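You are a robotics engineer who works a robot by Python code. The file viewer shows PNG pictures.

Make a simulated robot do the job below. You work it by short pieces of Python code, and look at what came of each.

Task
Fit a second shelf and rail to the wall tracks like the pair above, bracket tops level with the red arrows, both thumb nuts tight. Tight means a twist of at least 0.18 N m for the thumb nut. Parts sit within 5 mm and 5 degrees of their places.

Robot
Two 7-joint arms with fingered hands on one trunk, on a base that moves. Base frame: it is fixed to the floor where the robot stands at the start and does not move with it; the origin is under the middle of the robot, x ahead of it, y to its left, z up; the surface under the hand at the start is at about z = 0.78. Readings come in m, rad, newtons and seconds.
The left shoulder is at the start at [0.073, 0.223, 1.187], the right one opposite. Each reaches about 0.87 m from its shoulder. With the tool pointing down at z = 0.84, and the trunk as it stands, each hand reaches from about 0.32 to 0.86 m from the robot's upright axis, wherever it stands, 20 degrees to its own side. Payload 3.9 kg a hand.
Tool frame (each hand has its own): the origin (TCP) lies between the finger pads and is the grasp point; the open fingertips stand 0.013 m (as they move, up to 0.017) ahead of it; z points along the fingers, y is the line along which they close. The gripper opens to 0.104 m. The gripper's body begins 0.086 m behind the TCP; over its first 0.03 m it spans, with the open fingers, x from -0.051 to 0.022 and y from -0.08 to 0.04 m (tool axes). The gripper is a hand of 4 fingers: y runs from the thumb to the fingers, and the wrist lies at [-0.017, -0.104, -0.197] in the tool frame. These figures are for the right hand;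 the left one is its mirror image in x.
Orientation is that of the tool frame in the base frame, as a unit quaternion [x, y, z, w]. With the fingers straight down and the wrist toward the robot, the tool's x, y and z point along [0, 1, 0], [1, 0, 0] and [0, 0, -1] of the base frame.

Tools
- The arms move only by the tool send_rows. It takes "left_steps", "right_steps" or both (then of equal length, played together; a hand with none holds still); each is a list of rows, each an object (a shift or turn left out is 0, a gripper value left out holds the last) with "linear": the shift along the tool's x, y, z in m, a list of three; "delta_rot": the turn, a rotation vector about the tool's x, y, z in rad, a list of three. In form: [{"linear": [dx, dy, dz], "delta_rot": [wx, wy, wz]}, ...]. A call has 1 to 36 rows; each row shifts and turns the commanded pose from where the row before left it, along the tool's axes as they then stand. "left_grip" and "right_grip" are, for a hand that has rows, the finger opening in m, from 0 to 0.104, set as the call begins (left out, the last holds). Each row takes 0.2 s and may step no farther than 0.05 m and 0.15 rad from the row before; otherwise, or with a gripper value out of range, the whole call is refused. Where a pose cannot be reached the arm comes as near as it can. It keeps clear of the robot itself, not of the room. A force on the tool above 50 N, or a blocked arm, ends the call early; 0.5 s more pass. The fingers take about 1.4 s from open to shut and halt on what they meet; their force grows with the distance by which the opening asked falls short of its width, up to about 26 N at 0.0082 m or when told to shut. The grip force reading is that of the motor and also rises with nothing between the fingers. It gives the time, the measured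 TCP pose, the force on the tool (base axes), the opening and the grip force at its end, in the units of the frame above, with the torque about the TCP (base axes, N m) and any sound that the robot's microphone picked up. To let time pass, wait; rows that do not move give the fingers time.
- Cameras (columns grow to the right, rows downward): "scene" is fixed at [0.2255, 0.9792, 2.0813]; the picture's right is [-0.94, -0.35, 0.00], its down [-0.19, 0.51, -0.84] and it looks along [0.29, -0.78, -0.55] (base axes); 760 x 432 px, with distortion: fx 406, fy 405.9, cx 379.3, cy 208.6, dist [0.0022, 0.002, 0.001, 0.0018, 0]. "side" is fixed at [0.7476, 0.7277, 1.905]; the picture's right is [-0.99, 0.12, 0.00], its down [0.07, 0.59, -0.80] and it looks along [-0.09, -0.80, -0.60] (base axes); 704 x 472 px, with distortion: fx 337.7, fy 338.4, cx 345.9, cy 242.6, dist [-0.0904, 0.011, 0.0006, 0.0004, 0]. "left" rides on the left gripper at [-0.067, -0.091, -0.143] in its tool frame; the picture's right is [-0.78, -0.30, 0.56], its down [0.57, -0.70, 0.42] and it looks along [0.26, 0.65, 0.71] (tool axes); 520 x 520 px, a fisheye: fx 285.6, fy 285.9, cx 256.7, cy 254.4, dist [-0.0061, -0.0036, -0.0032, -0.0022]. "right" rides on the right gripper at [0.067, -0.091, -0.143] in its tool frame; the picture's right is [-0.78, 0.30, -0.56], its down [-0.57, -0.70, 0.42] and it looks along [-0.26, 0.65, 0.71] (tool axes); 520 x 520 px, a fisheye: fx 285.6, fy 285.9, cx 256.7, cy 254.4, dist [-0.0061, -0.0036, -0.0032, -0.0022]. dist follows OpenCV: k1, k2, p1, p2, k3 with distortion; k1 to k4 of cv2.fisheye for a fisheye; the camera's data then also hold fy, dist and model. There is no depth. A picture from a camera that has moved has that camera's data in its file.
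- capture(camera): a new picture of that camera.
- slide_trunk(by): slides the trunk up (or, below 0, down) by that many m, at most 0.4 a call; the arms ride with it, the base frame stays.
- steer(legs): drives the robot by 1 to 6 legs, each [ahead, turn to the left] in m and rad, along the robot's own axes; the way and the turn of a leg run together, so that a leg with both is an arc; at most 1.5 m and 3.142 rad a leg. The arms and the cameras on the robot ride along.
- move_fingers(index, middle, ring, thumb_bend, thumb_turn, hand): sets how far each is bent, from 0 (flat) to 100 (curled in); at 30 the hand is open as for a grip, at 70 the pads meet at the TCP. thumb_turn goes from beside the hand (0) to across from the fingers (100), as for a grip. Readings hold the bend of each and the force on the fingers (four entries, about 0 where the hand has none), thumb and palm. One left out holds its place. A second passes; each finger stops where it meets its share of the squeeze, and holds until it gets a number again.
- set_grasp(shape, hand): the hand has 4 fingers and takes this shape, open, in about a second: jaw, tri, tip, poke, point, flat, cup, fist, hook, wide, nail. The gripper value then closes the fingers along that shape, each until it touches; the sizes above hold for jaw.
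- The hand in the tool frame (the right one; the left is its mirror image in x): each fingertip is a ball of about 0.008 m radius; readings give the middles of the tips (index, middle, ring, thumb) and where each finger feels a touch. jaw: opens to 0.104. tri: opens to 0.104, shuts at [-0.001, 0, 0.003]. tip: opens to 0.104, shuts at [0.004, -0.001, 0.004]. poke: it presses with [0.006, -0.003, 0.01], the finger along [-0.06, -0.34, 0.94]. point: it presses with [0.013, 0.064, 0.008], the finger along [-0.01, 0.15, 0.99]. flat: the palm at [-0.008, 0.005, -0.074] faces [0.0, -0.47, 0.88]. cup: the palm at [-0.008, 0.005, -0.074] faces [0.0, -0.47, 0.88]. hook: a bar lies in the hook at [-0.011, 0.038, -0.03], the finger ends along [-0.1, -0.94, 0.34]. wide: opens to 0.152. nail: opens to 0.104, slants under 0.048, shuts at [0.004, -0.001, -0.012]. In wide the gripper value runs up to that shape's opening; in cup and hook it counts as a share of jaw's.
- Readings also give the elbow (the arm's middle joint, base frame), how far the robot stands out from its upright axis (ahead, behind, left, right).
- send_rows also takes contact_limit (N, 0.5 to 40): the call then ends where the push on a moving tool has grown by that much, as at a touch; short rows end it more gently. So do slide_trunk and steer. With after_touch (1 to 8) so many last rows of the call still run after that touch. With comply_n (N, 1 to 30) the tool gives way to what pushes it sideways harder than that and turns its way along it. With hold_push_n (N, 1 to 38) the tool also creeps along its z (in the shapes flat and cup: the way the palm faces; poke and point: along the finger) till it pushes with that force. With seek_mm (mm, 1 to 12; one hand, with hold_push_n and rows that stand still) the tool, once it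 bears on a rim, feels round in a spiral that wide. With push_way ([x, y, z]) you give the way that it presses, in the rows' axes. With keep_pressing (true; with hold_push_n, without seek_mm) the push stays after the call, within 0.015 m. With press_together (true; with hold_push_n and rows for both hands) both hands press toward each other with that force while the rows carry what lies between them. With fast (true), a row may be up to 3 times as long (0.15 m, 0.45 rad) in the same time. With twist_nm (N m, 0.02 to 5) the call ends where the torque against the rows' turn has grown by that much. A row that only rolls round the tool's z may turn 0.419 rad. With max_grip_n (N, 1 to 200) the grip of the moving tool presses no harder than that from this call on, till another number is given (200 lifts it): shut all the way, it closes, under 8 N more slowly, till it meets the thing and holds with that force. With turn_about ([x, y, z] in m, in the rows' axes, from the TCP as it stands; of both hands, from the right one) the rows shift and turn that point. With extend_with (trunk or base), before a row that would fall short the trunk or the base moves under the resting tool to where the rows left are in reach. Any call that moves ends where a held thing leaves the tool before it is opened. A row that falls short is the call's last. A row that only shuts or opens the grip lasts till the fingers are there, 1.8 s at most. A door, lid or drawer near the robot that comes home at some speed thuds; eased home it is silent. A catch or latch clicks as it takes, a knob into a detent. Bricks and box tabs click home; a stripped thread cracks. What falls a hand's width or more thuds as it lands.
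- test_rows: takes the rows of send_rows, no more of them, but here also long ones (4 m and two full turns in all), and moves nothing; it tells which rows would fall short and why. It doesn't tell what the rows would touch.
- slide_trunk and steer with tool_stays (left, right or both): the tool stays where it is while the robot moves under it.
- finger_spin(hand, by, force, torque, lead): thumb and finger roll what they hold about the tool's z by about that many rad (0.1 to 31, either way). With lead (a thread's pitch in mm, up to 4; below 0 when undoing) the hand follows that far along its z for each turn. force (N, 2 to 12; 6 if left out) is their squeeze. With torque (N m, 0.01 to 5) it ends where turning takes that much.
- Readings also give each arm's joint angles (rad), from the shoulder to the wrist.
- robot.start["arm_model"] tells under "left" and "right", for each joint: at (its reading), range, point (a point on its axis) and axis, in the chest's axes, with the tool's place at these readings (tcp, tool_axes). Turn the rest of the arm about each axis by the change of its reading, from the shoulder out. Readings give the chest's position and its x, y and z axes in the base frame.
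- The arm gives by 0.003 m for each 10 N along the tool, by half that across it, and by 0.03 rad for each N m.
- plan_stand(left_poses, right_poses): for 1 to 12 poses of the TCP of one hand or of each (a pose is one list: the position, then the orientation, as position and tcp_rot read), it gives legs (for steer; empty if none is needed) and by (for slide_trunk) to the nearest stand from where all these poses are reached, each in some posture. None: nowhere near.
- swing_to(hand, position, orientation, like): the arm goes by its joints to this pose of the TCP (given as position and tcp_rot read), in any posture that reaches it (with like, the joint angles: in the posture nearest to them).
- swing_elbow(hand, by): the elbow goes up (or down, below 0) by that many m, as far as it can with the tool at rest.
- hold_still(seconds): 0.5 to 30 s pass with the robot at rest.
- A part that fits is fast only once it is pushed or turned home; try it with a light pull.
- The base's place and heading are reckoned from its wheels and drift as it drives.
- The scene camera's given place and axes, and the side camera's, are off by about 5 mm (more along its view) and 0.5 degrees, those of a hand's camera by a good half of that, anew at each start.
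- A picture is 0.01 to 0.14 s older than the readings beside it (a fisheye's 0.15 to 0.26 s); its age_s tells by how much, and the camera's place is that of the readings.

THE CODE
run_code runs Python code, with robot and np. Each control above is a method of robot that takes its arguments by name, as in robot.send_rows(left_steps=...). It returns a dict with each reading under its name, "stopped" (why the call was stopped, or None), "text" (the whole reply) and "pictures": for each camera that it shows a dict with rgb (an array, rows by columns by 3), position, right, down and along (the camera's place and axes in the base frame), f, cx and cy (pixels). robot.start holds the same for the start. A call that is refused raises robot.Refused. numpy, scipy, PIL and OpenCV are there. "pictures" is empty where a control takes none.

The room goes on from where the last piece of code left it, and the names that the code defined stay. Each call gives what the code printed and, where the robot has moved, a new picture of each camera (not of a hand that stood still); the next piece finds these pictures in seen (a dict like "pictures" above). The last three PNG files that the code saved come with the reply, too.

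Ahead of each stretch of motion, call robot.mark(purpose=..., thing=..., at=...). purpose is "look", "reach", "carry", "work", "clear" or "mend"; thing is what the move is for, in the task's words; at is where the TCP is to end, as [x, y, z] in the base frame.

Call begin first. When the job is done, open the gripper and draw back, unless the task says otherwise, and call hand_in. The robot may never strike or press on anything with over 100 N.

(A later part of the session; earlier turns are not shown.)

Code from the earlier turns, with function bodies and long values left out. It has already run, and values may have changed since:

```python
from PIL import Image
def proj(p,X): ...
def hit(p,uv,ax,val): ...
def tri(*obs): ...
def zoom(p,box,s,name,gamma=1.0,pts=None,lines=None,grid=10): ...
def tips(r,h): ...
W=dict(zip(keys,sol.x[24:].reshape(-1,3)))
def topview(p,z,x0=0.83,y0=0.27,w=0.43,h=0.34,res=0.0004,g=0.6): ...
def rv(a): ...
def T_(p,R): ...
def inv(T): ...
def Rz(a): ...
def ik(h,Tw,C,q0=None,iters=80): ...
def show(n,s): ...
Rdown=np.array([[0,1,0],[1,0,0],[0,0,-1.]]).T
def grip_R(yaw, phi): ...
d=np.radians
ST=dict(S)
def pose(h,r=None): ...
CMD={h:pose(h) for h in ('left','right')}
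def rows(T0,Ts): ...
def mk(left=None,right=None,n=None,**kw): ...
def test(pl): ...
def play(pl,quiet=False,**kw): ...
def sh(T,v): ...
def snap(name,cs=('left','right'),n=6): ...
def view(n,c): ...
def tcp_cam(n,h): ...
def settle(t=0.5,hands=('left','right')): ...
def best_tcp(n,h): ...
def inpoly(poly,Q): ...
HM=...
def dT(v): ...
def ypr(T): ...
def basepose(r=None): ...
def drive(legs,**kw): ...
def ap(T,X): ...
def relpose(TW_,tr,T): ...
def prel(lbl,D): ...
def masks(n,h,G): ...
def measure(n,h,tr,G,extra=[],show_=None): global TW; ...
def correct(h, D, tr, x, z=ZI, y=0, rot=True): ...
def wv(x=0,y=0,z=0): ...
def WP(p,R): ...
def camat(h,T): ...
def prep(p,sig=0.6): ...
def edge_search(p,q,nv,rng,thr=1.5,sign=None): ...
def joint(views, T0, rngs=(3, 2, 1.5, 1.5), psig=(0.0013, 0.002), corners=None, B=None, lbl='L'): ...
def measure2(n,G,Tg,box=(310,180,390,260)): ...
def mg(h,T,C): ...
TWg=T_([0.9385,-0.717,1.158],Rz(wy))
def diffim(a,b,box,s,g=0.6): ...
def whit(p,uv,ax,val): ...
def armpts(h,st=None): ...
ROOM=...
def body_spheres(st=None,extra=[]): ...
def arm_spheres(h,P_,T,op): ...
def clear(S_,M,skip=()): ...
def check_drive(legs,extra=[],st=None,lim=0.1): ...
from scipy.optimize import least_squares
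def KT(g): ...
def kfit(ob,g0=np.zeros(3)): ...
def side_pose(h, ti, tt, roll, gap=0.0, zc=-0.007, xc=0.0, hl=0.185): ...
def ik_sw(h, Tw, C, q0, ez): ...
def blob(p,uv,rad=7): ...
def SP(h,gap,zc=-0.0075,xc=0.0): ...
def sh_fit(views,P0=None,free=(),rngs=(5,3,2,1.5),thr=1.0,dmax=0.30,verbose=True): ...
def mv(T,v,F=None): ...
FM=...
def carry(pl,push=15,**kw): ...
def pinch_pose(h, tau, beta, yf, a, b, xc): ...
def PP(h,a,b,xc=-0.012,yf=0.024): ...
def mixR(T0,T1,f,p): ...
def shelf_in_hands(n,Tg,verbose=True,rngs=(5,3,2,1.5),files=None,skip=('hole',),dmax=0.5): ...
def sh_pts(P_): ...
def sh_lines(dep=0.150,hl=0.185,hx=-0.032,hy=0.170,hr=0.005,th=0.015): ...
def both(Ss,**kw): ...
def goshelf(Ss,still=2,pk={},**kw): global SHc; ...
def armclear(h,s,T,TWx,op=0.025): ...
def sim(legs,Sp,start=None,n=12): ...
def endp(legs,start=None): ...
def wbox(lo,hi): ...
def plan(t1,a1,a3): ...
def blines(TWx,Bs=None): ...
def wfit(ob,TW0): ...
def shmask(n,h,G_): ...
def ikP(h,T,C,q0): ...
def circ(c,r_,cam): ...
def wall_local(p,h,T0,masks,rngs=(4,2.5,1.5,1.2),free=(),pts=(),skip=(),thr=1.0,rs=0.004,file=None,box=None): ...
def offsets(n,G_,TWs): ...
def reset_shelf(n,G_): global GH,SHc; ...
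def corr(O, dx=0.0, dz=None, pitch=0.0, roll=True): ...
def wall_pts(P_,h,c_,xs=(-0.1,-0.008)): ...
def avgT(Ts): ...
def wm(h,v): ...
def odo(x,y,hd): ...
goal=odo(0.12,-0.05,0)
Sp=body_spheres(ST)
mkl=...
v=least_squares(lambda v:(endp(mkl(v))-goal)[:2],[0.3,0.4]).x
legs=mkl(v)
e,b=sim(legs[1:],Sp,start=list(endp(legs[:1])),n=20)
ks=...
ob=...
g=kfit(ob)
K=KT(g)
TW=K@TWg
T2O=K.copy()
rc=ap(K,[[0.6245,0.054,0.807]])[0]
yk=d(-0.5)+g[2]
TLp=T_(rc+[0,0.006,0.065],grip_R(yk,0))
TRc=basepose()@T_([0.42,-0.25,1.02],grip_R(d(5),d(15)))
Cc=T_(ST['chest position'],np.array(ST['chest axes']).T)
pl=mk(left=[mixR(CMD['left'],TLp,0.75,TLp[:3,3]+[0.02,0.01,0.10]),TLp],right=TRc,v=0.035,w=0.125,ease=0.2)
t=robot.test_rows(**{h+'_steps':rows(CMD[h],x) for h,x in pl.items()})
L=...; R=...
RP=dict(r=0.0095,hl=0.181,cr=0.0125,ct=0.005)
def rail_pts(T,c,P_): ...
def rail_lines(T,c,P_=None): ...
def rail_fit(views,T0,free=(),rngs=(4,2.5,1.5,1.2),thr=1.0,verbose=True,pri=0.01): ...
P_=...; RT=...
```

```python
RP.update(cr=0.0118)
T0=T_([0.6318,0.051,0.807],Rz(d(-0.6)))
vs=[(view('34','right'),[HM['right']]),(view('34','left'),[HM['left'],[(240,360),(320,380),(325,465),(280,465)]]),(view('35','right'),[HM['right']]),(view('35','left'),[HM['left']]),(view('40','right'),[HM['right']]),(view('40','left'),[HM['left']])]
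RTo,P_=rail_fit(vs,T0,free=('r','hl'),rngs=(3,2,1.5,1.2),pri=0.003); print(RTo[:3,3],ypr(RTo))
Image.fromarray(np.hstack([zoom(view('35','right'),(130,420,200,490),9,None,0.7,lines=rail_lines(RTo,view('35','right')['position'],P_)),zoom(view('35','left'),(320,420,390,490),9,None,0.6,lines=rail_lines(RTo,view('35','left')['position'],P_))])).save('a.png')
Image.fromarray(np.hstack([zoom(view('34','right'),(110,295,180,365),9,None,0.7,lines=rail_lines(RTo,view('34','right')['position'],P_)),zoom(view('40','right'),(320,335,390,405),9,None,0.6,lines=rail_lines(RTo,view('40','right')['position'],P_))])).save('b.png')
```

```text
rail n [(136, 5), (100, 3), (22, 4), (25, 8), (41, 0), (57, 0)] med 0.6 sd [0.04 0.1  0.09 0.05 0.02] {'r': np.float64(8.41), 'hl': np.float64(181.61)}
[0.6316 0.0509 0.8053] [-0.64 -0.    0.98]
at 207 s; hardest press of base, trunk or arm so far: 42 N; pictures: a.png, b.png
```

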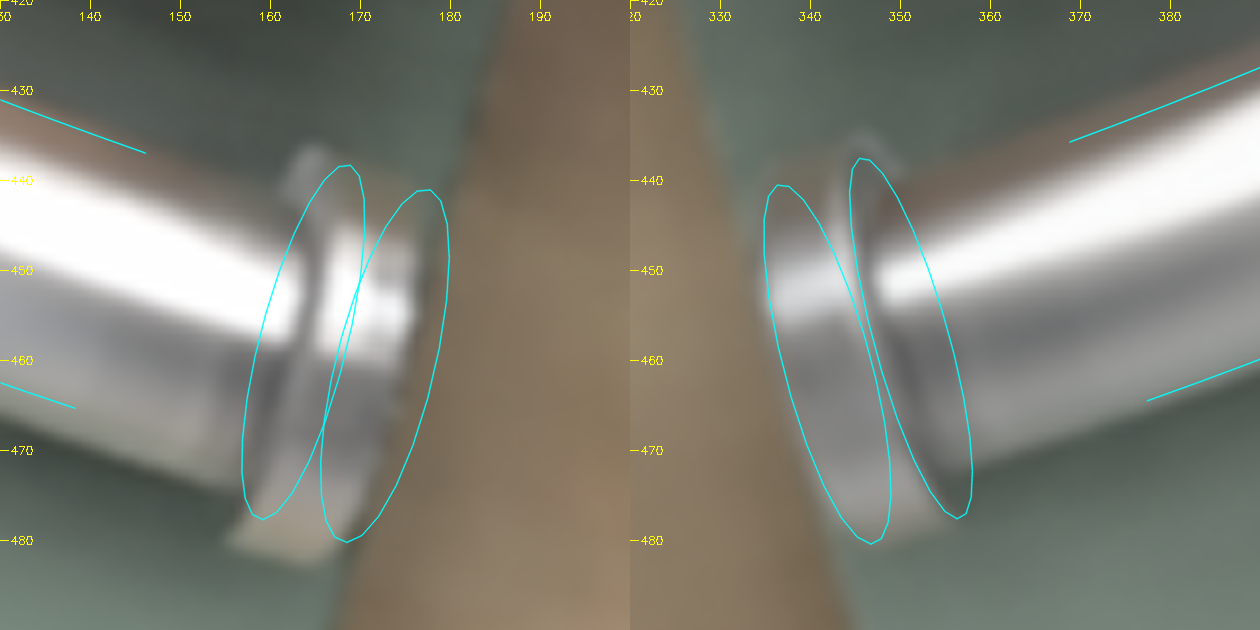

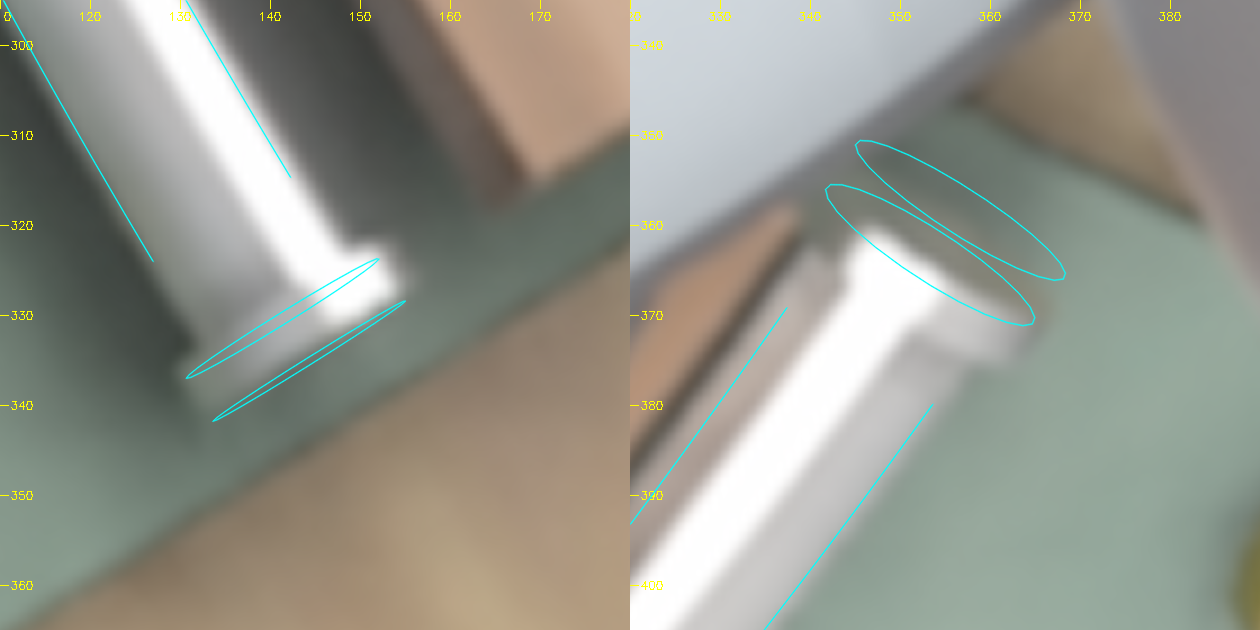

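```python
RP.update(r=0.0095,hl=0.182,cr=0.0125,ct=0.005)
a,b=hit(L,(476.3,204),2,0.8065),hit(L,(171.5,402),2,0.8065); print(a,b,np.linalg.norm(a-b),hit(R,(153,276),2,0.8065))
RT=T_((a+b)/2,Rz(np.arctan2(-(b-a)[0],(b-a)[1]))); print(RT[:3,3],ypr(RT))
Image.fromarray(np.hstack([zoom(L,(440,175,500,235),9,None,0.7,lines=rail_lines(RT,L['position'])),zoom(L,(280,290,360,350),9,None,0.7,lines=rail_lines(RT,L['position'])),zoom(L,(145,370,205,430),9,None,0.7,lines=rail_lines(RT,L['position']))])).save('a.png')
Image.fromarray(topview(L,0.822,x0=0.66,y0=0.13,w=0.16,h=0.12,res=0.0002)).save('b.png')
print(inv(RT)@tcp_cam('60','left'))
```

```text
[ 0.6256 -0.1124  0.8065] [0.6208 0.2427 0.8065] 0.35519163400917303 [ 0.626  -0.1099  0.8065]
[0.6232 0.0651 0.8065] [0.76 0.   0.  ]
[[ 0.0059  1.      0.0019 -0.0005]
 [ 1.     -0.0059  0.0024  0.006 ]
 [ 0.0024  0.0019 -1.0001  0.0671]
 [ 0.      0.      0.      1.    ]]
at 207 s; hardest press of base, trunk or arm so far: 42 N; pictures: a.png, b.png
```

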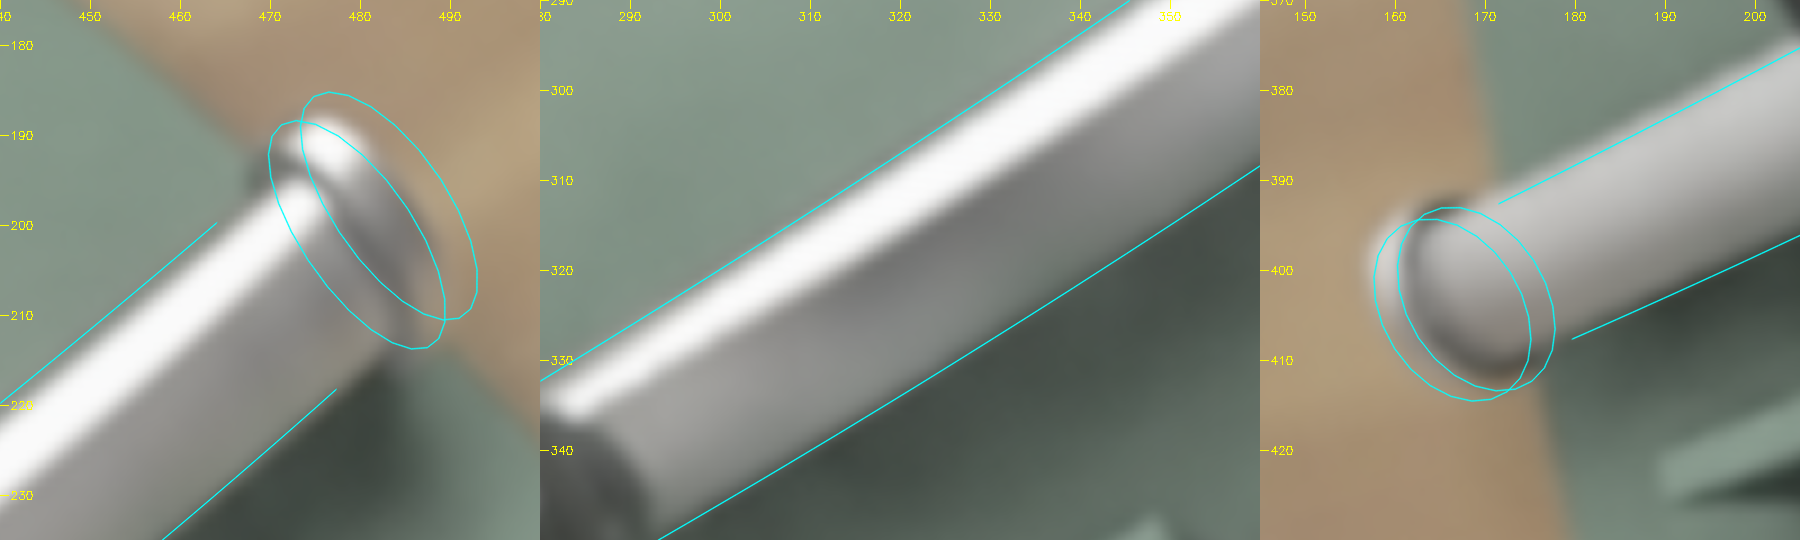

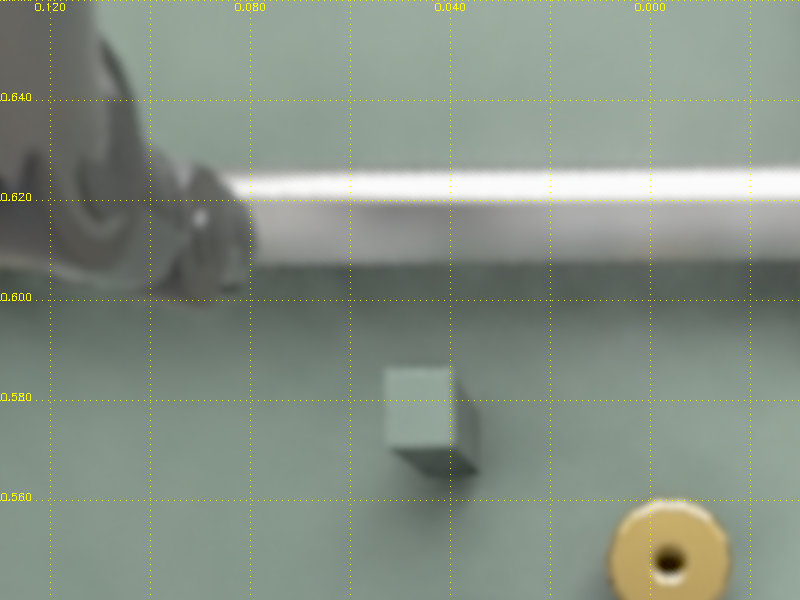

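```python
import inspect
pl_,pr_=view('60','left'),view('60','right')
a=zoom(pl_,(0,0,520,520),1.7,None,0.8,lines=rail_lines(RT,pl_['position']),grid=40)
b=zoom(pr_,(0,0,520,520),1.7,None,0.8,lines=rail_lines(RT,pr_['position']),grid=40)
Image.fromarray(np.hstack([a,b])).save('a.png')
print(RP, RT.round(4))
```

```text
{'r': 0.0095, 'hl': 0.182, 'cr': 0.0125, 'ct': 0.005} [[ 0.9999 -0.0133  0.      0.6232]
 [ 0.0133  0.9999  0.      0.0651]
 [ 0.      0.      1.      0.8065]
 [ 0.      0.      0.      1.    ]]
at 207 s; hardest press of base, trunk or arm so far: 42 N; pictures: a.png
```

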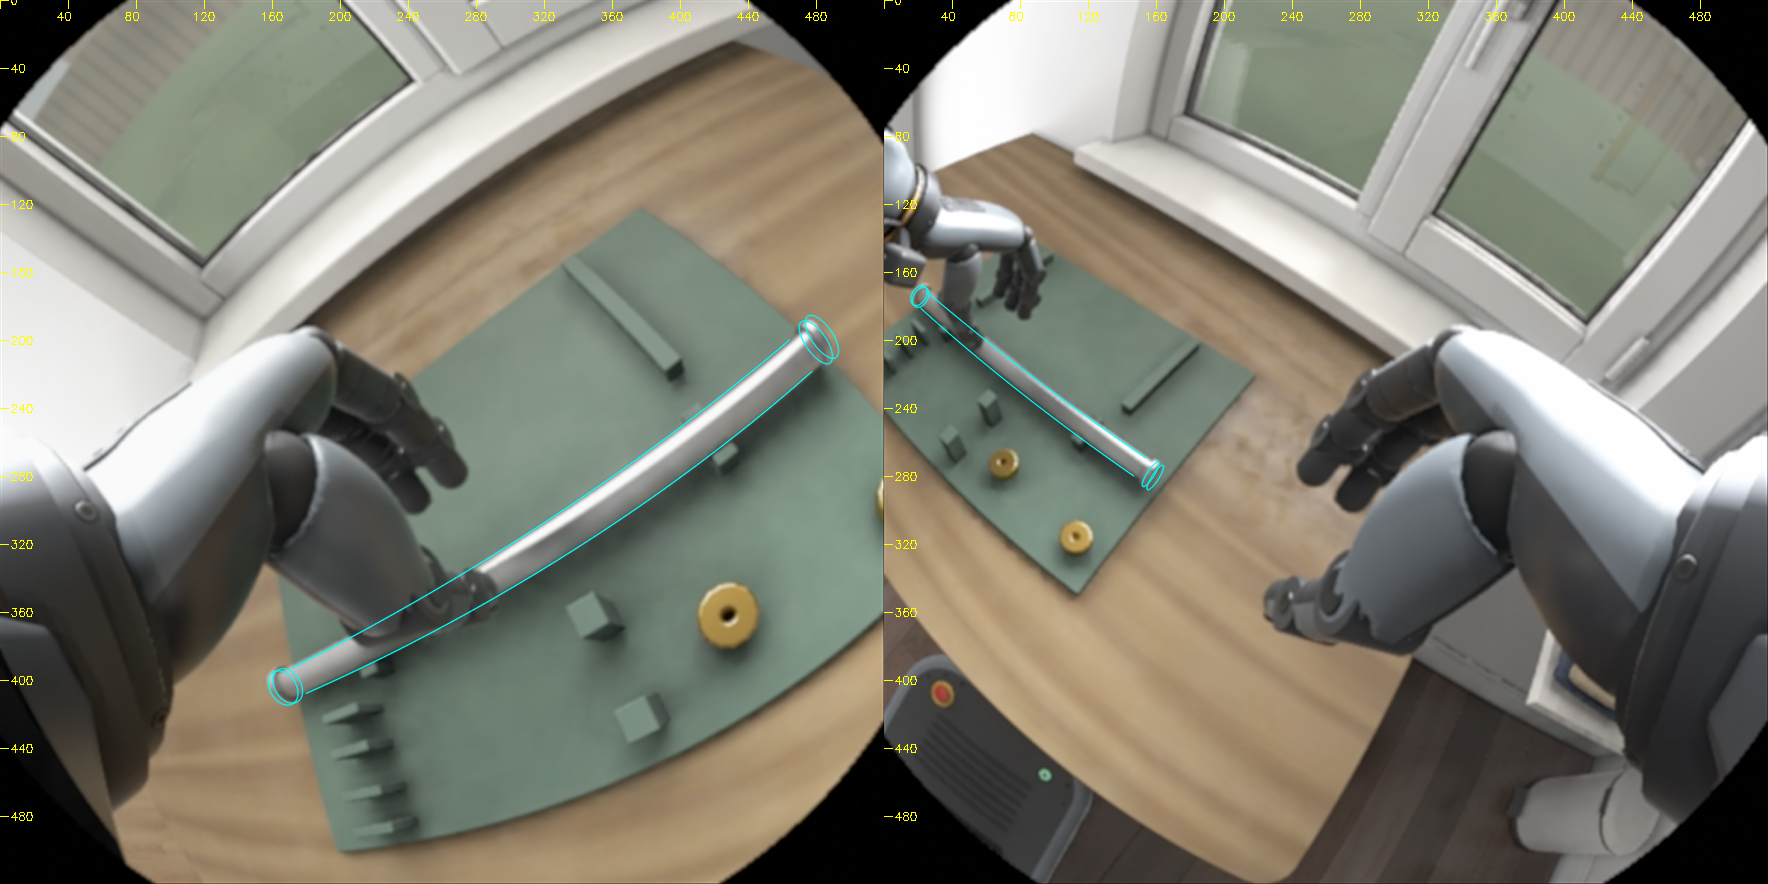

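```python
print(ypr(CMD['left']), ypr(pose('left')), (inv(RT)@CMD['left'])[:3,3].round(4))
TG=T_(ap(RT,np.array([0.0,0.0065,0.001])),grip_R(d(0.76),0))
pl=mk(left=TG,v=0.02); test(pl)
robot.mark(purpose='reach',thing='rail',at=TG[:3,3].tolist())
pl['left']+= [pl['left'][-1]]
r=play(pl)
snap('61')
pl_,pr_=view('61','left'),view('61','right')
a=zoom(pl_,(140,120,520,520),2.2,None,0.8,lines=rail_lines(RT,pl_['position']),grid=40)
b=zoom(pr_,(0,150,190,350),4.4,None,0.7,grid=20)
Image.fromarray(np.hstack([a,b])).save('a.png'); print(tips(ST,'left').round(4))
```

```text
[ 90.33   0.   180.  ] [ 90.49  -0.08 179.92] [0.0001 0.0074 0.0655]
test: 5 rows every row is in reach
left fingertips at the last pose, as now bent (base frame): [[0.649, 0.063, 0.803], [0.649, 0.083, 0.803], [0.649, 0.104, 0.806], [0.596, 0.071, 0.804]]
t 208.4 stopped: None | base [0.1105, -0.0114, 0.047] chest [0.1092, -0.016, 1.4813]
left [0.6211, 0.0711, 0.8083] dev [-2.  -0.5  0.8] [-0.2 -0.   0.2] F [0.5, 0.1, 0.6] M [-0.02, -0.03, 0.0] open 0.0349 grip 0.0 ff [0.0, 0.0, 0.0, 0.0, 0.0, 0.1] q [ 0.43  0.23 -1.28  0.8  -0.33 -0.56  1.65]
   left joints allow a turn about the tool's z of : [1.047, -0.698]
   hardest press of base, trunk or arm so far : 42 N
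   stops so far : 1
[[0.6472 0.0621 0.8045]
 [0.6473 0.082  0.8047]
 [0.6469 0.1035 0.8074]
 [0.5939 0.0707 0.8058]]
at 208 s; hardest press of base, trunk or arm so far: 42 N; pictures: scene, left, side, a.png
```

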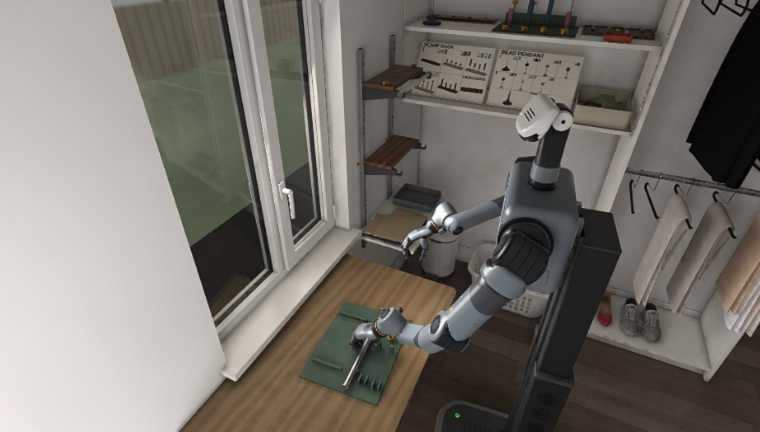

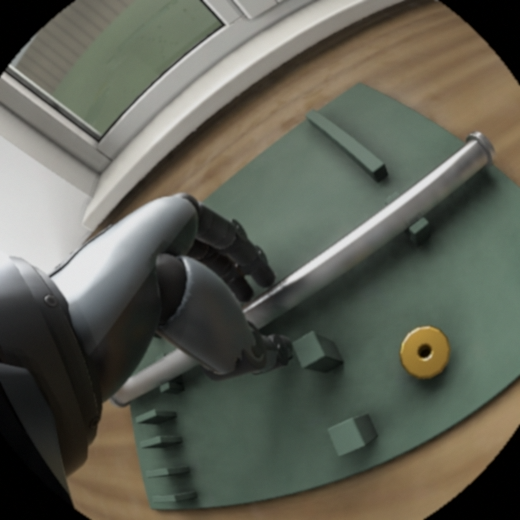

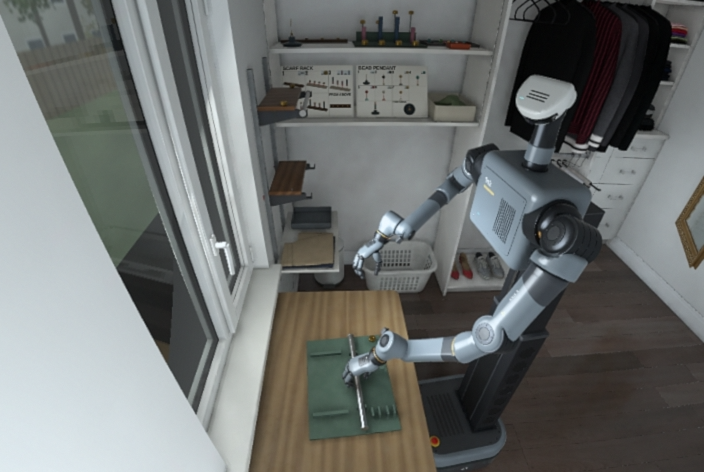

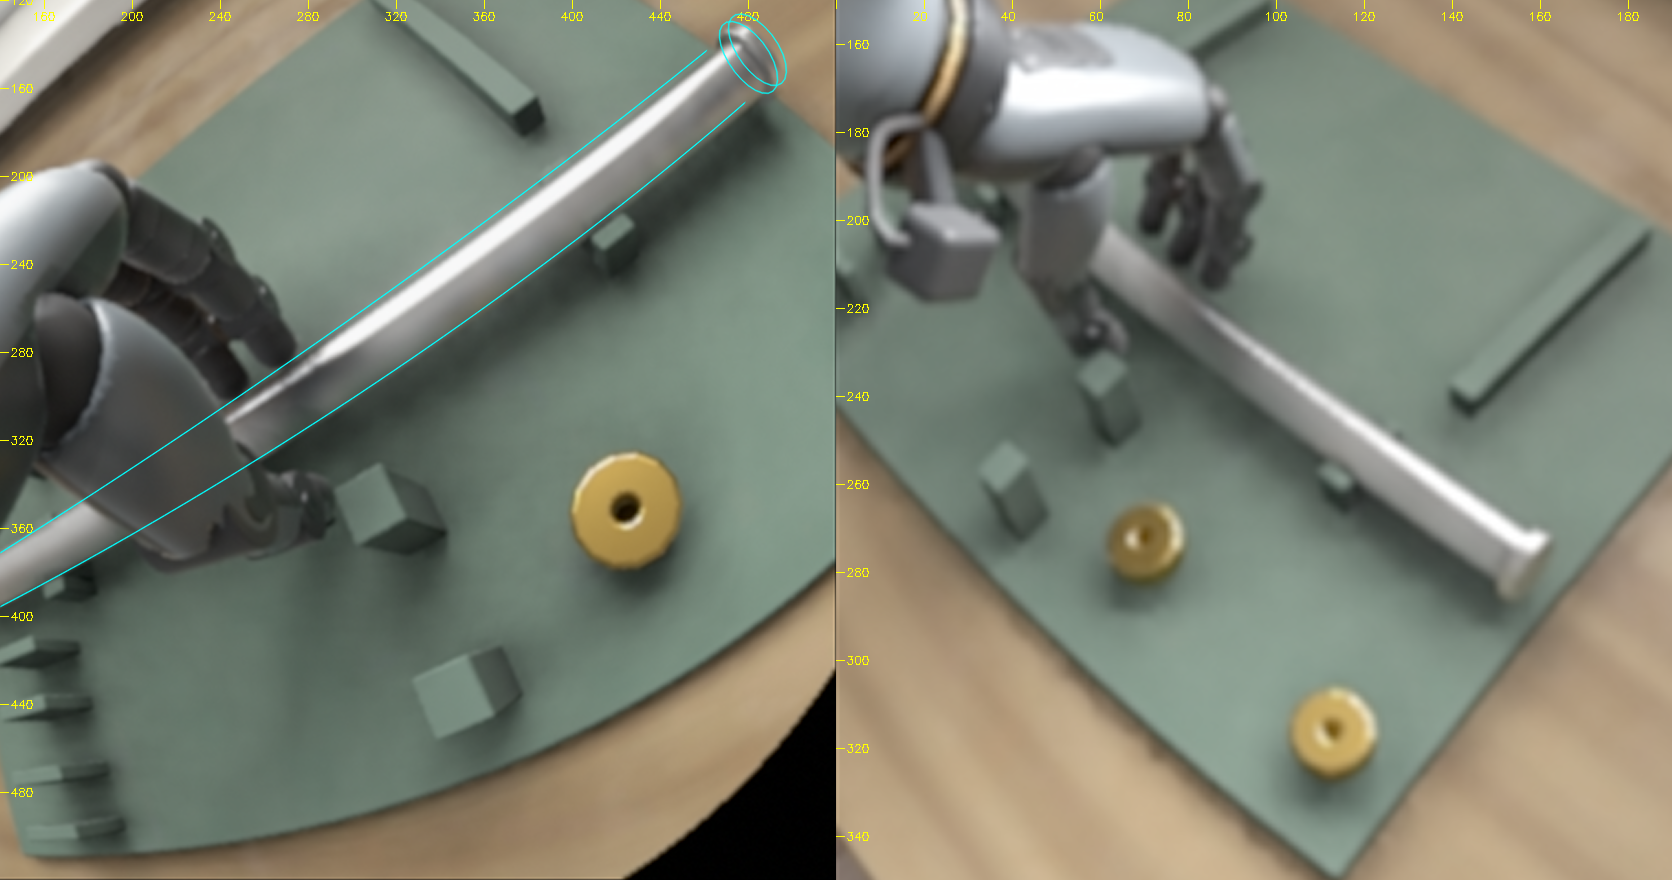

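```python
print((inv(RT)@best_tcp('61','left'))[:3,3].round(4))
robot.mark(purpose='reach',thing='rail',at=CMD['left'][:3,3].tolist())
r=play({'left':[CMD['left']]},left_grip=0.0,max_grip_n=14)
print(tips(ST,'left').round(4), r.get('left_finger touches'))
print([k for k in r.keys() if k.startswith('left')])
```

```text
[-0.0014  0.0053  0.0018]
t 209.9 stopped: None | base [0.1105, -0.0114, 0.047] chest [0.1104, -0.0151, 1.4813]
left [0.6242, 0.0703, 0.809] dev [ 1.1 -1.3  1.5] [-0.1  0.1  0.3] F [3.3, 0.1, 0.0] M [0.01, 0.0, -0.06] open 0.0158 grip 14.1 ff [8.0, 4.3, 2.1, 0.0, 10.7, 0.0] q [ 0.43  0.23 -1.28  0.8  -0.33 -0.56  1.65]
   left_mean force : [1.57, -0.13, 0.12]
   left_touch : [[-0.0079, 0.0099, 0.003], [0.0116, 0.0094, 0.0028], [0.0301, 0.0102, 0.0011], [-0.0003, -0.0082, 0.0037]]
   right_mean force : [0.01, -0.1, -0.13]
   left joints allow a turn about the tool's z of : [1.047, -0.698]
   hardest press of base, trunk or arm so far : 42 N
   stops so far : 1
[[0.6383 0.0622 0.8045]
 [0.6399 0.0811 0.8051]
 [0.6405 0.102  0.8091]
 [0.6091 0.0704 0.8071]] None
['left_position', 'left_tcp_rot', 'left_wrist_force', 'left_mean force', 'left_ft_torque', 'left_opening', 'left_gripper_force', 'left_shape', 'left_bend', 'left_finger forces', 'left_fingertips', 'left_touch', 'left_joint angles', 'left_elbow', "left joints allow a turn about the tool's z of"]
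at 210 s; hardest press of base, trunk or arm so far: 42 N; pictures: scene, left, side
```

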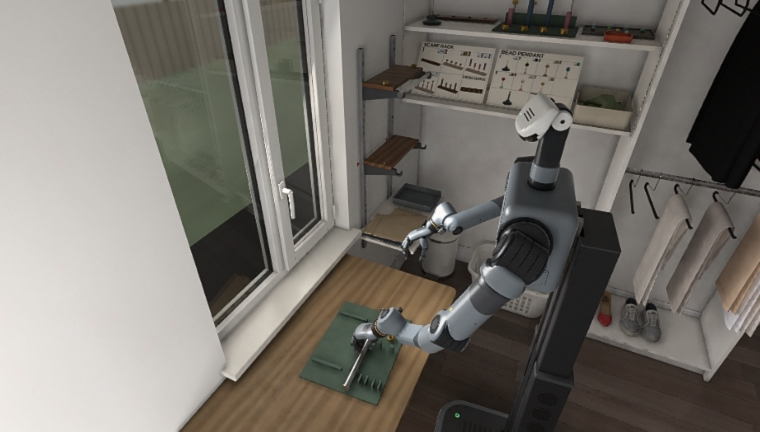

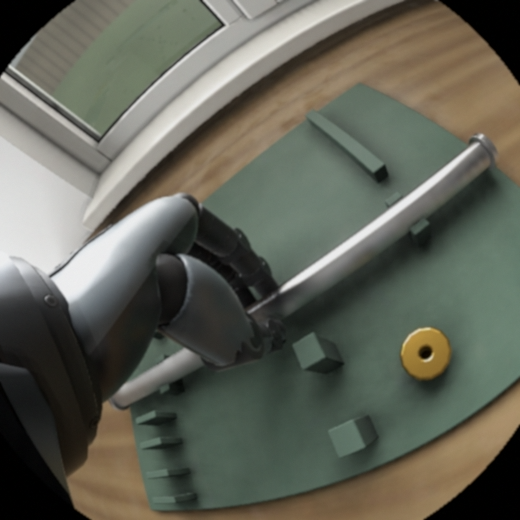

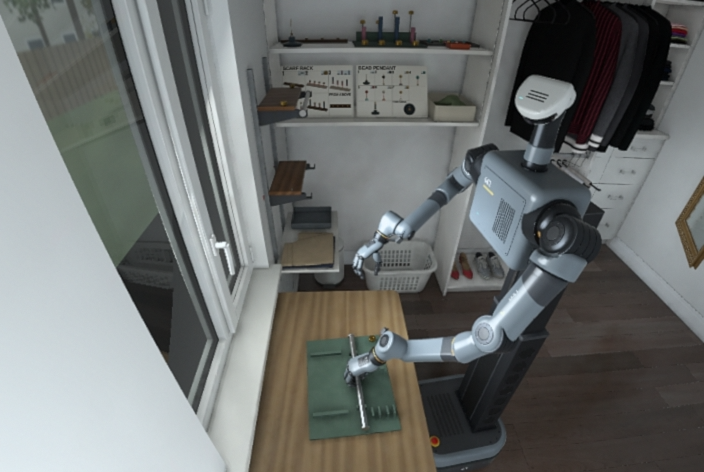

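```python
T1=CMD['left'].copy(); T1[2,3]+=0.03
robot.mark(purpose='carry',thing='rail',at=T1[:3,3].tolist())
pl=mk(left=T1,n=5); pl['left']+=[T1,T1]
r=play(pl); print(r['left_touch'], r['left_fingertips'])
snap('62')
pl_,pr_=view('62','left'),view('62','right')
RIH=inv(best_tcp('61','left'))@RT
a=zoom(pl_,(100,120,520,520),2.1,None,0.8,lines=rail_lines(tcp_cam('62','left')@RIH,pl_['position']),grid=40)
b=zoom(pr_,(0,130,190,330),4.2,None,0.7,grid=20)
Image.fromarray(np.hstack([a,b])).save('a.png')
```

```text
t 211.4 stopped: None | base [0.1105, -0.0114, 0.047] chest [0.109, -0.0157, 1.4811]
left [0.6223, 0.0734, 0.838] dev [-0.8  1.8  0.5] [-0.1  0.1 -0.1] F [0.0, 0.1, -1.4] M [0.02, 0.01, 0.0] open 0.0149 grip 14.6 ff [7.6, 3.6, 1.2, 0.1, 12.2, 0.1] q [ 0.42  0.34 -1.28  1.02 -0.23 -0.68  1.58]
   left_mean force : [-0.17, 0.01, -1.37]
   left_touch : [[-0.0078, 0.0093, 0.0033], [0.0111, 0.0092, 0.0024], [0.0305, 0.0088, 0.002], [-0.0003, -0.0094, 0.0028]]
   right_mean force : [-0.06, -0.05, 0.17]
   left joints allow a turn about the tool's z of : [1.396, -0.873]
   hardest press of base, trunk or arm so far : 42 N
   stops so far : 1
[[-0.0078, 0.0093, 0.0033], [0.0111, 0.0092, 0.0024], [0.0305, 0.0088, 0.002], [-0.0003, -0.0094, 0.0028]] [[-0.0082, 0.014, 0.0045], [0.0115, 0.0148, 0.0042], [0.0312, 0.0148, 0.0007], [0.0007, -0.0152, 0.0034]]
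at 211 s; hardest press of base, trunk or arm so far: 42 N; pictures: scene, left, side, a.png
```

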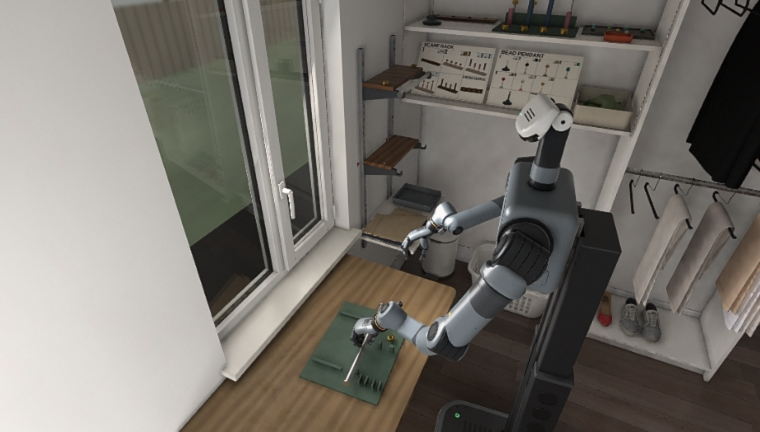

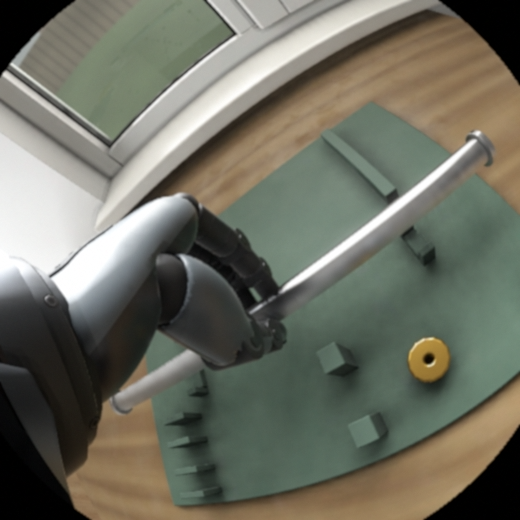

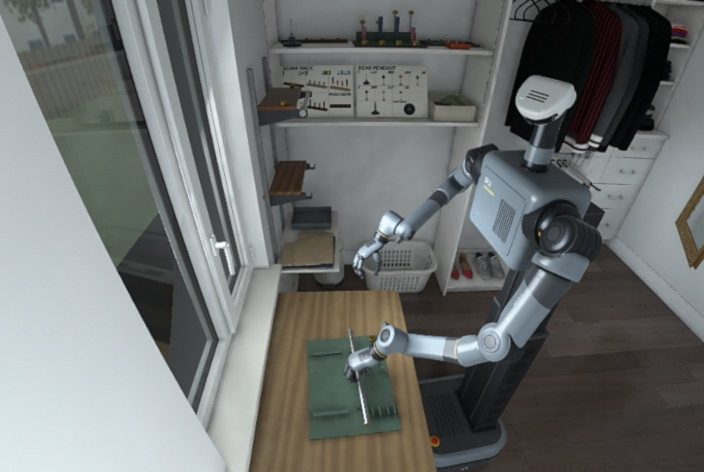

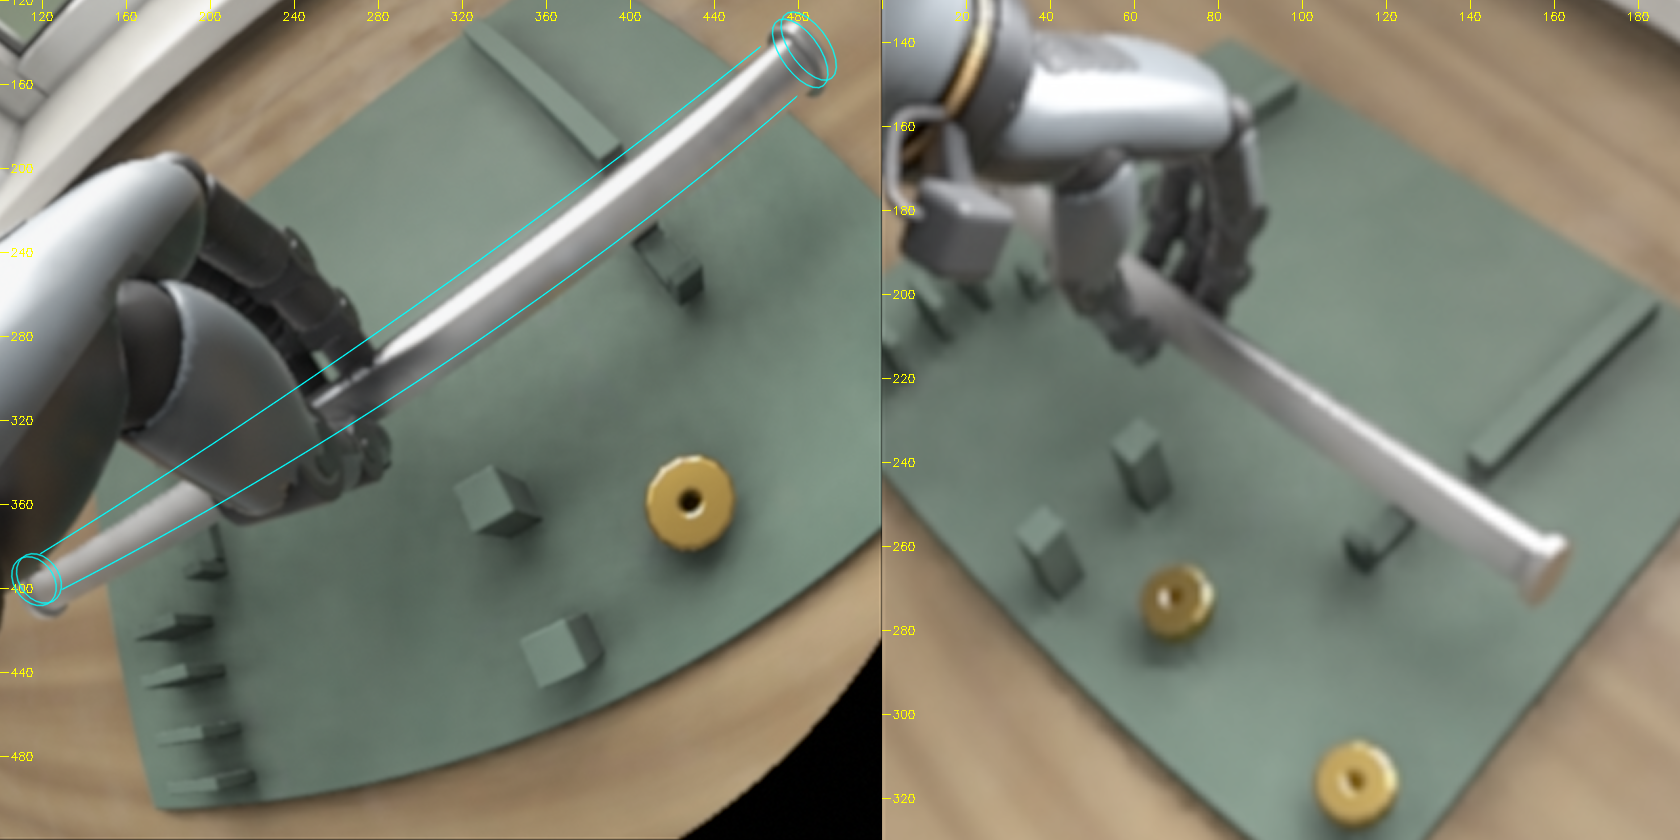

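```python
def pitchR(yaw,phi): return Rz(yaw)@rv([0,-phi,0])@Rdown
B=basepose(); Bi=inv(B)
Cc=T_(ST['chest position'],np.array(ST['chest axes']).T)
print('right now',(Bi@pose('right')).round(3)); print(ap(Bi,armpts('right')).round(3)); print(ap(Bi,armpts('left')).round(3))
def standB(x,y,hd): 
    M=TW@T_([x,y,0],Rz(d(hd))); M[2,3]=0; return M
BW=standB(-0.84,-0.01,-5)
Cb=Bi@Cc
for phi in (60,70):
    Tl=inv(BW)@TW@T_([-0.183,-0.165,-0.010],pitchR(0,d(phi)))
    s=ikP('left',Tl,Cb,np.array(ST['left_joint angles'])); show(('final',phi,Tl[:3,3].round(3)),s)
    Tl[:3,3]+=[-0.07,0,0.035]
    s=ikP('left',Tl,Cb,np.array(ST['left_joint angles'])); show(('carry',phi),s)
def swv(P_):
    S_,E_,W_=P_[1],P_[3],P_[5]; u=(W_-S_)/np.linalg.norm(W_-S_); c=S_+u*((E_-S_)@u); return np.linalg.norm(W_-S_),np.linalg.norm(E_-c),(E_-c)/np.linalg.norm(E_-c),c
print(swv(ap(Bi,armpts('right'))))
for p,phi,yw in [((0.52,-0.26,0.98),55,0),((0.54,-0.24,0.96),50,0),((0.56,-0.26,0.97),50,0),((0.56,-0.22,0.95),45,0)]:
    Tr=T_(p,pitchR(d(yw),d(phi))); s=ikP('right',Tr,Cb,np.array(ST['right_joint angles'])); show((p,phi),s); print('   ',swv(s['P']))
    cam=camat('right',BW@Tr); X=ap(TW,np.array([[-0.183,-0.3405,-0.01],[-0.183,0,-0.01]])); print('   px',proj(cam,X).round(0).tolist(),'dist',np.linalg.norm(X-cam['position'],axis=1).round(2),'cam in wall',ap(inv(TW),cam['position']).round(3))
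print({k:np.round(v,2).tolist() for k,v in ROOM.items()})
```

```text
right now [[-0.087  0.996 -0.025  0.419]
 [ 0.961  0.09   0.26  -0.251]
 [ 0.262 -0.002 -0.965  1.02 ]
 [ 0.     0.     0.     1.   ]]
[[ 0.068 -0.158  1.481]
 [ 0.061 -0.227  1.482]
 [ 0.039 -0.296  1.434]
 [ 0.009 -0.451  1.304]
 [ 0.101 -0.408  1.253]
 [ 0.321 -0.328  1.206]
 [ 0.353 -0.314  1.163]
 [ 0.419 -0.252  1.02 ]]
[[0.068 0.149 1.481]
 [0.077 0.218 1.483]
 [0.113 0.245 1.408]
 [0.204 0.278 1.228]
 [0.259 0.231 1.142]
 [0.411 0.08  1.034]
 [0.444 0.079 0.99 ]
 [0.515 0.061 0.838]]
('final', 60, array([ 0.668, -0.097,  1.148])) err 0.0 m 0.41 q [ 0.7   0.   -1.17  0.82 -1.21 -1.17  2.1 ] el [0.26 0.17 1.26] wr [ 0.45 -0.1   1.16]
('carry', 60) err 0.0 m 0.48 q [ 0.49  0.08 -1.11  1.21 -1.3  -1.23  1.85] el [0.22 0.2  1.23] wr [ 0.38 -0.1   1.19]
('final', 70, array([ 0.668, -0.097,  1.148])) err 0.0 m 0.33 q [ 0.74 -0.07 -1.24  0.58 -1.34 -1.27  2.31] el [0.27 0.15 1.27] wr [ 0.45 -0.1   1.12]
('carry', 70) err 0.0 m 0.47 q [ 0.52  0.07 -1.14  1.07 -1.48 -1.3   2.02] el [0.23 0.2  1.23] wr [ 0.38 -0.1   1.15]
(np.float64(0.39286680347163216), np.float64(0.25004148375749236), array([-0.6006, -0.7434, -0.2943]), array([ 0.1593, -0.2652,  1.3778]))
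((0.52, -0.26, 0.98), 55) err 0.0 m 0.46 q [-0.29  0.06 -0.17  1.39  0.18  0.51 -0.14] el [ 0.01 -0.24  1.2 ] wr [ 0.3  -0.28  1.01]
    (np.float64(0.5331418530104574), np.float64(0.1753495832313326), array([-0.8901,  0.0618, -0.4516]), array([ 0.165 , -0.2488,  1.2755]))
   px [[300.0, 174.0], [104.0, 25.0]] dist [0.38 0.43] cam in wall [-0.507 -0.233 -0.171]
((0.54, -0.24, 0.96), 50) err 0.0 m 0.4 q [-0.23 -0.   -0.14  1.34  0.19  0.4  -0.19] el [ 0.03 -0.22  1.19] wr [ 0.32 -0.26  1.01]
    (np.float64(0.5422348589133922), np.float64(0.16836806206965027), array([-0.87  ,  0.1068, -0.4813]), array([ 0.1764, -0.2402,  1.2739]))
   px [[337.0, 160.0], [128.0, -0.0]] dist [0.37 0.41] cam in wall [-0.485 -0.215 -0.176]
((0.56, -0.26, 0.97), 50) err 0.0 m 0.41 q [-0.17  0.01 -0.09  1.31  0.1   0.38 -0.09] el [ 0.05 -0.23  1.19] wr [ 0.34 -0.28  1.02]
    (np.float64(0.5442177891064122), np.float64(0.16635899277567895), array([-0.8443,  0.1328, -0.5192]), array([ 0.186 , -0.249 ,  1.2777]))
   px [[329.0, 152.0], [109.0, -9.0]] dist [0.34 0.4 ] cam in wall [-0.466 -0.236 -0.166]
((0.56, -0.22, 0.95), 45) err 0.0 m 0.32 q [-0.17 -0.08 -0.09  1.31  0.14  0.28 -0.23] el [ 0.05 -0.2   1.19] wr [ 0.35 -0.24  1.02]
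    (np.float64(0.5454869710042011), np.float64(0.16555788543382388), array([-0.838 ,  0.1876, -0.5124]), array([ 0.1882, -0.2315,  1.2771]))
   px [[373.0, 155.0], [147.0, -22.0]] dist [0.35 0.38] cam in wall [-0.46  -0.197 -0.171]
{'closet shelf': [[-1.16, -0.9, 0.16], [0.02, -0.49, 0.18]], 'closet things': [[-1.16, -0.9, 0.18], [0.02, -0.5, 0.7]], 'panel': [[-1.19, -1.0, -1.16], [-1.14, -0.44, 1.0]], 'clothes': [[-2.2, -1.0, -1.16], [-1.19, -0.42, 1.0]], 'wall': [[0.02, -1.0, -1.16], [0.3, 0.13, 1.0]], 'window': [[0.06, 0.13, -1.16], [0.3, 2.0, 1.0]], 'trackL': [[0.0, -0.02, -0.5], [0.02, 0.02, 0.55]], 'trackR': [[0.0, -0.36, -0.5], [0.02, -0.32, 0.55]], 'brL': [[-0.2, -0.01, -0.06], [0.0, 0.01, 0.0]], 'brR': [[-0.2, -0.35, -0.06], [0.0, -0.33, 0.0]], 'studL': [[-0.11, -0.0, 0.0], [-0.11, 0.0, 0.03]], 'studR': [[-0.11, -0.34, 0.0], [-0.11, -0.34, 0.03]], 'upL': [[-0.1, -0.01, 0.32], [0.0, 0.01, 0.42]], 'upR': [[-0.1, -0.35, 0.32], [0.0, -0.33, 0.42]], 'upper': [[-0.2, -0.36, 0.36], [0.0, 0.02, 0.42]], 'low': [[-0.34, -0.52, -0.42], [0.02, 0.12, -0.32]], 'table': [[-0.6, 0.28, -0.42], [0.02, 1.6, -0.38]], 'leg': [[-0.58, 0.28, -1.16], [0.02, 0.36, -0.4]], 'sill': [[-0.04, 0.11, -0.34], [0.1, 1.3, -0.28]], 'basket': [[-1.06, -0.85, -1.16], [-0.55, -0.45, -0.82]], 'upL2': [[-0.2, -0.01, 0.34], [-0.1, 0.01, 0.42]], 'upR2': [[-0.2, -0.35, 0.34], [-0.1, -0.33, 0.42]], 'left wall': [[-3.0, 1.85, -1.16], [0.3, 2.2, 1.0]], 'shelf2': [[-0.15, -0.36, 0.0], [0.0, 0.02, 0.02]], 'handle': [[0.02, 0.5, -0.05], [0.1, 0.62, 0.15]]}
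at 211 s; hardest press of base, trunk or arm so far: 42 N; pictures: none, as the robot has not moved
```

```python
PHI=d(65)
Lw=[B@T_((0.525,0.055,0.99),pitchR(d(0),d(22))),B@T_((0.555,0.01,1.125),pitchR(d(3),d(48))),B@T_((0.585,-0.103,1.18),pitchR(d(5),PHI))]
Rw=B@T_((0.54,-0.26,0.97),pitchR(0,d(55)))
pl=mk(left=Lw,right=Rw,v=0.03,w=0.08); test(pl)
def rail_spheres(Th): return [('rail',ap(Th@RIH,np.array([0,y,0.])),0.0125) for y in np.linspace(-0.187,0.187,15)]
ql=np.array(ST['left_joint angles']); qr=np.array(ST['right_joint angles'])
for a,b in zip(pl['left'],pl['right']):
    sl=ikP('left',a,Cc,ql); sr=ikP('right',b,Cc,qr); ql,qr=sl['q'],sr['q']
    SL=rail_spheres(a)+arm_spheres('left',sl['P'],a,0.02); SR=arm_spheres('right',sr['P'],b,0.037)
    m=min((np.linalg.norm(x[1]-y[1])-x[2]-y[2],x[0],y[0]) for x in SL for y in SR)
    print(ap(Bi,a[:3,3]).round(3),round(m[0],3),m[1:],sl['margin'],sr['margin'])
```

```text
test: 16 rows every row is in reach
left fingertips at the last pose, as now bent (base frame): [[0.711, -0.093, 1.192], [0.708, -0.075, 1.192], [0.702, -0.055, 1.193], [0.696, -0.087, 1.165]]
right fingertips at the last pose, as now bent (base frame): [[0.681, -0.236, 0.991], [0.681, -0.256, 0.991], [0.679, -0.277, 0.993], [0.648, -0.247, 0.946]]
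[0.516 0.059 0.842] 0.194 ('rail', 'right hand') 0.68 0.43
[0.517 0.058 0.856] 0.181 ('rail', 'right hand') 0.68 0.45
[0.518 0.058 0.88 ] 0.161 ('rail', 'right hand') 0.7 0.49
[0.52  0.057 0.912] 0.134 ('rail', 'right hand') 0.72 0.54
[0.523 0.055 0.95 ] 0.108 ('rail', 'right hand') 0.74 0.61
[0.527 0.05  0.986] 0.09 ('rail', 'right hand') 0.75 0.68
[0.532 0.044 1.017] 0.082 ('rail', 'right hand') 0.74 0.75
[0.538 0.036 1.047] 0.075 ('rail', 'right hand') 0.73 0.75
[0.544 0.026 1.076] 0.076 ('rail', 'right hand') 0.72 0.61
[0.551 0.012 1.102] 0.083 ('rail', 'right hand') 0.71 0.47
[ 0.559 -0.008  1.126] 0.095 ('rail', 'right hand') 0.68 0.43
[ 0.568 -0.038  1.148] 0.105 ('rail', 'right hand') 0.62 0.46
[ 0.575 -0.066  1.162] 0.118 ('rail', 'right hand') 0.56 0.53
[ 0.581 -0.087  1.172] 0.115 ('left hand', 'right hand') 0.5 0.63
[ 0.584 -0.099  1.178] 0.111 ('left hand', 'right hand') 0.47 0.71
[ 0.585 -0.103  1.18 ] 0.11 ('left hand', 'right hand') 0.46 0.77
at 211 s; hardest press of base, trunk or arm so far: 42 N; pictures: scene, side
```

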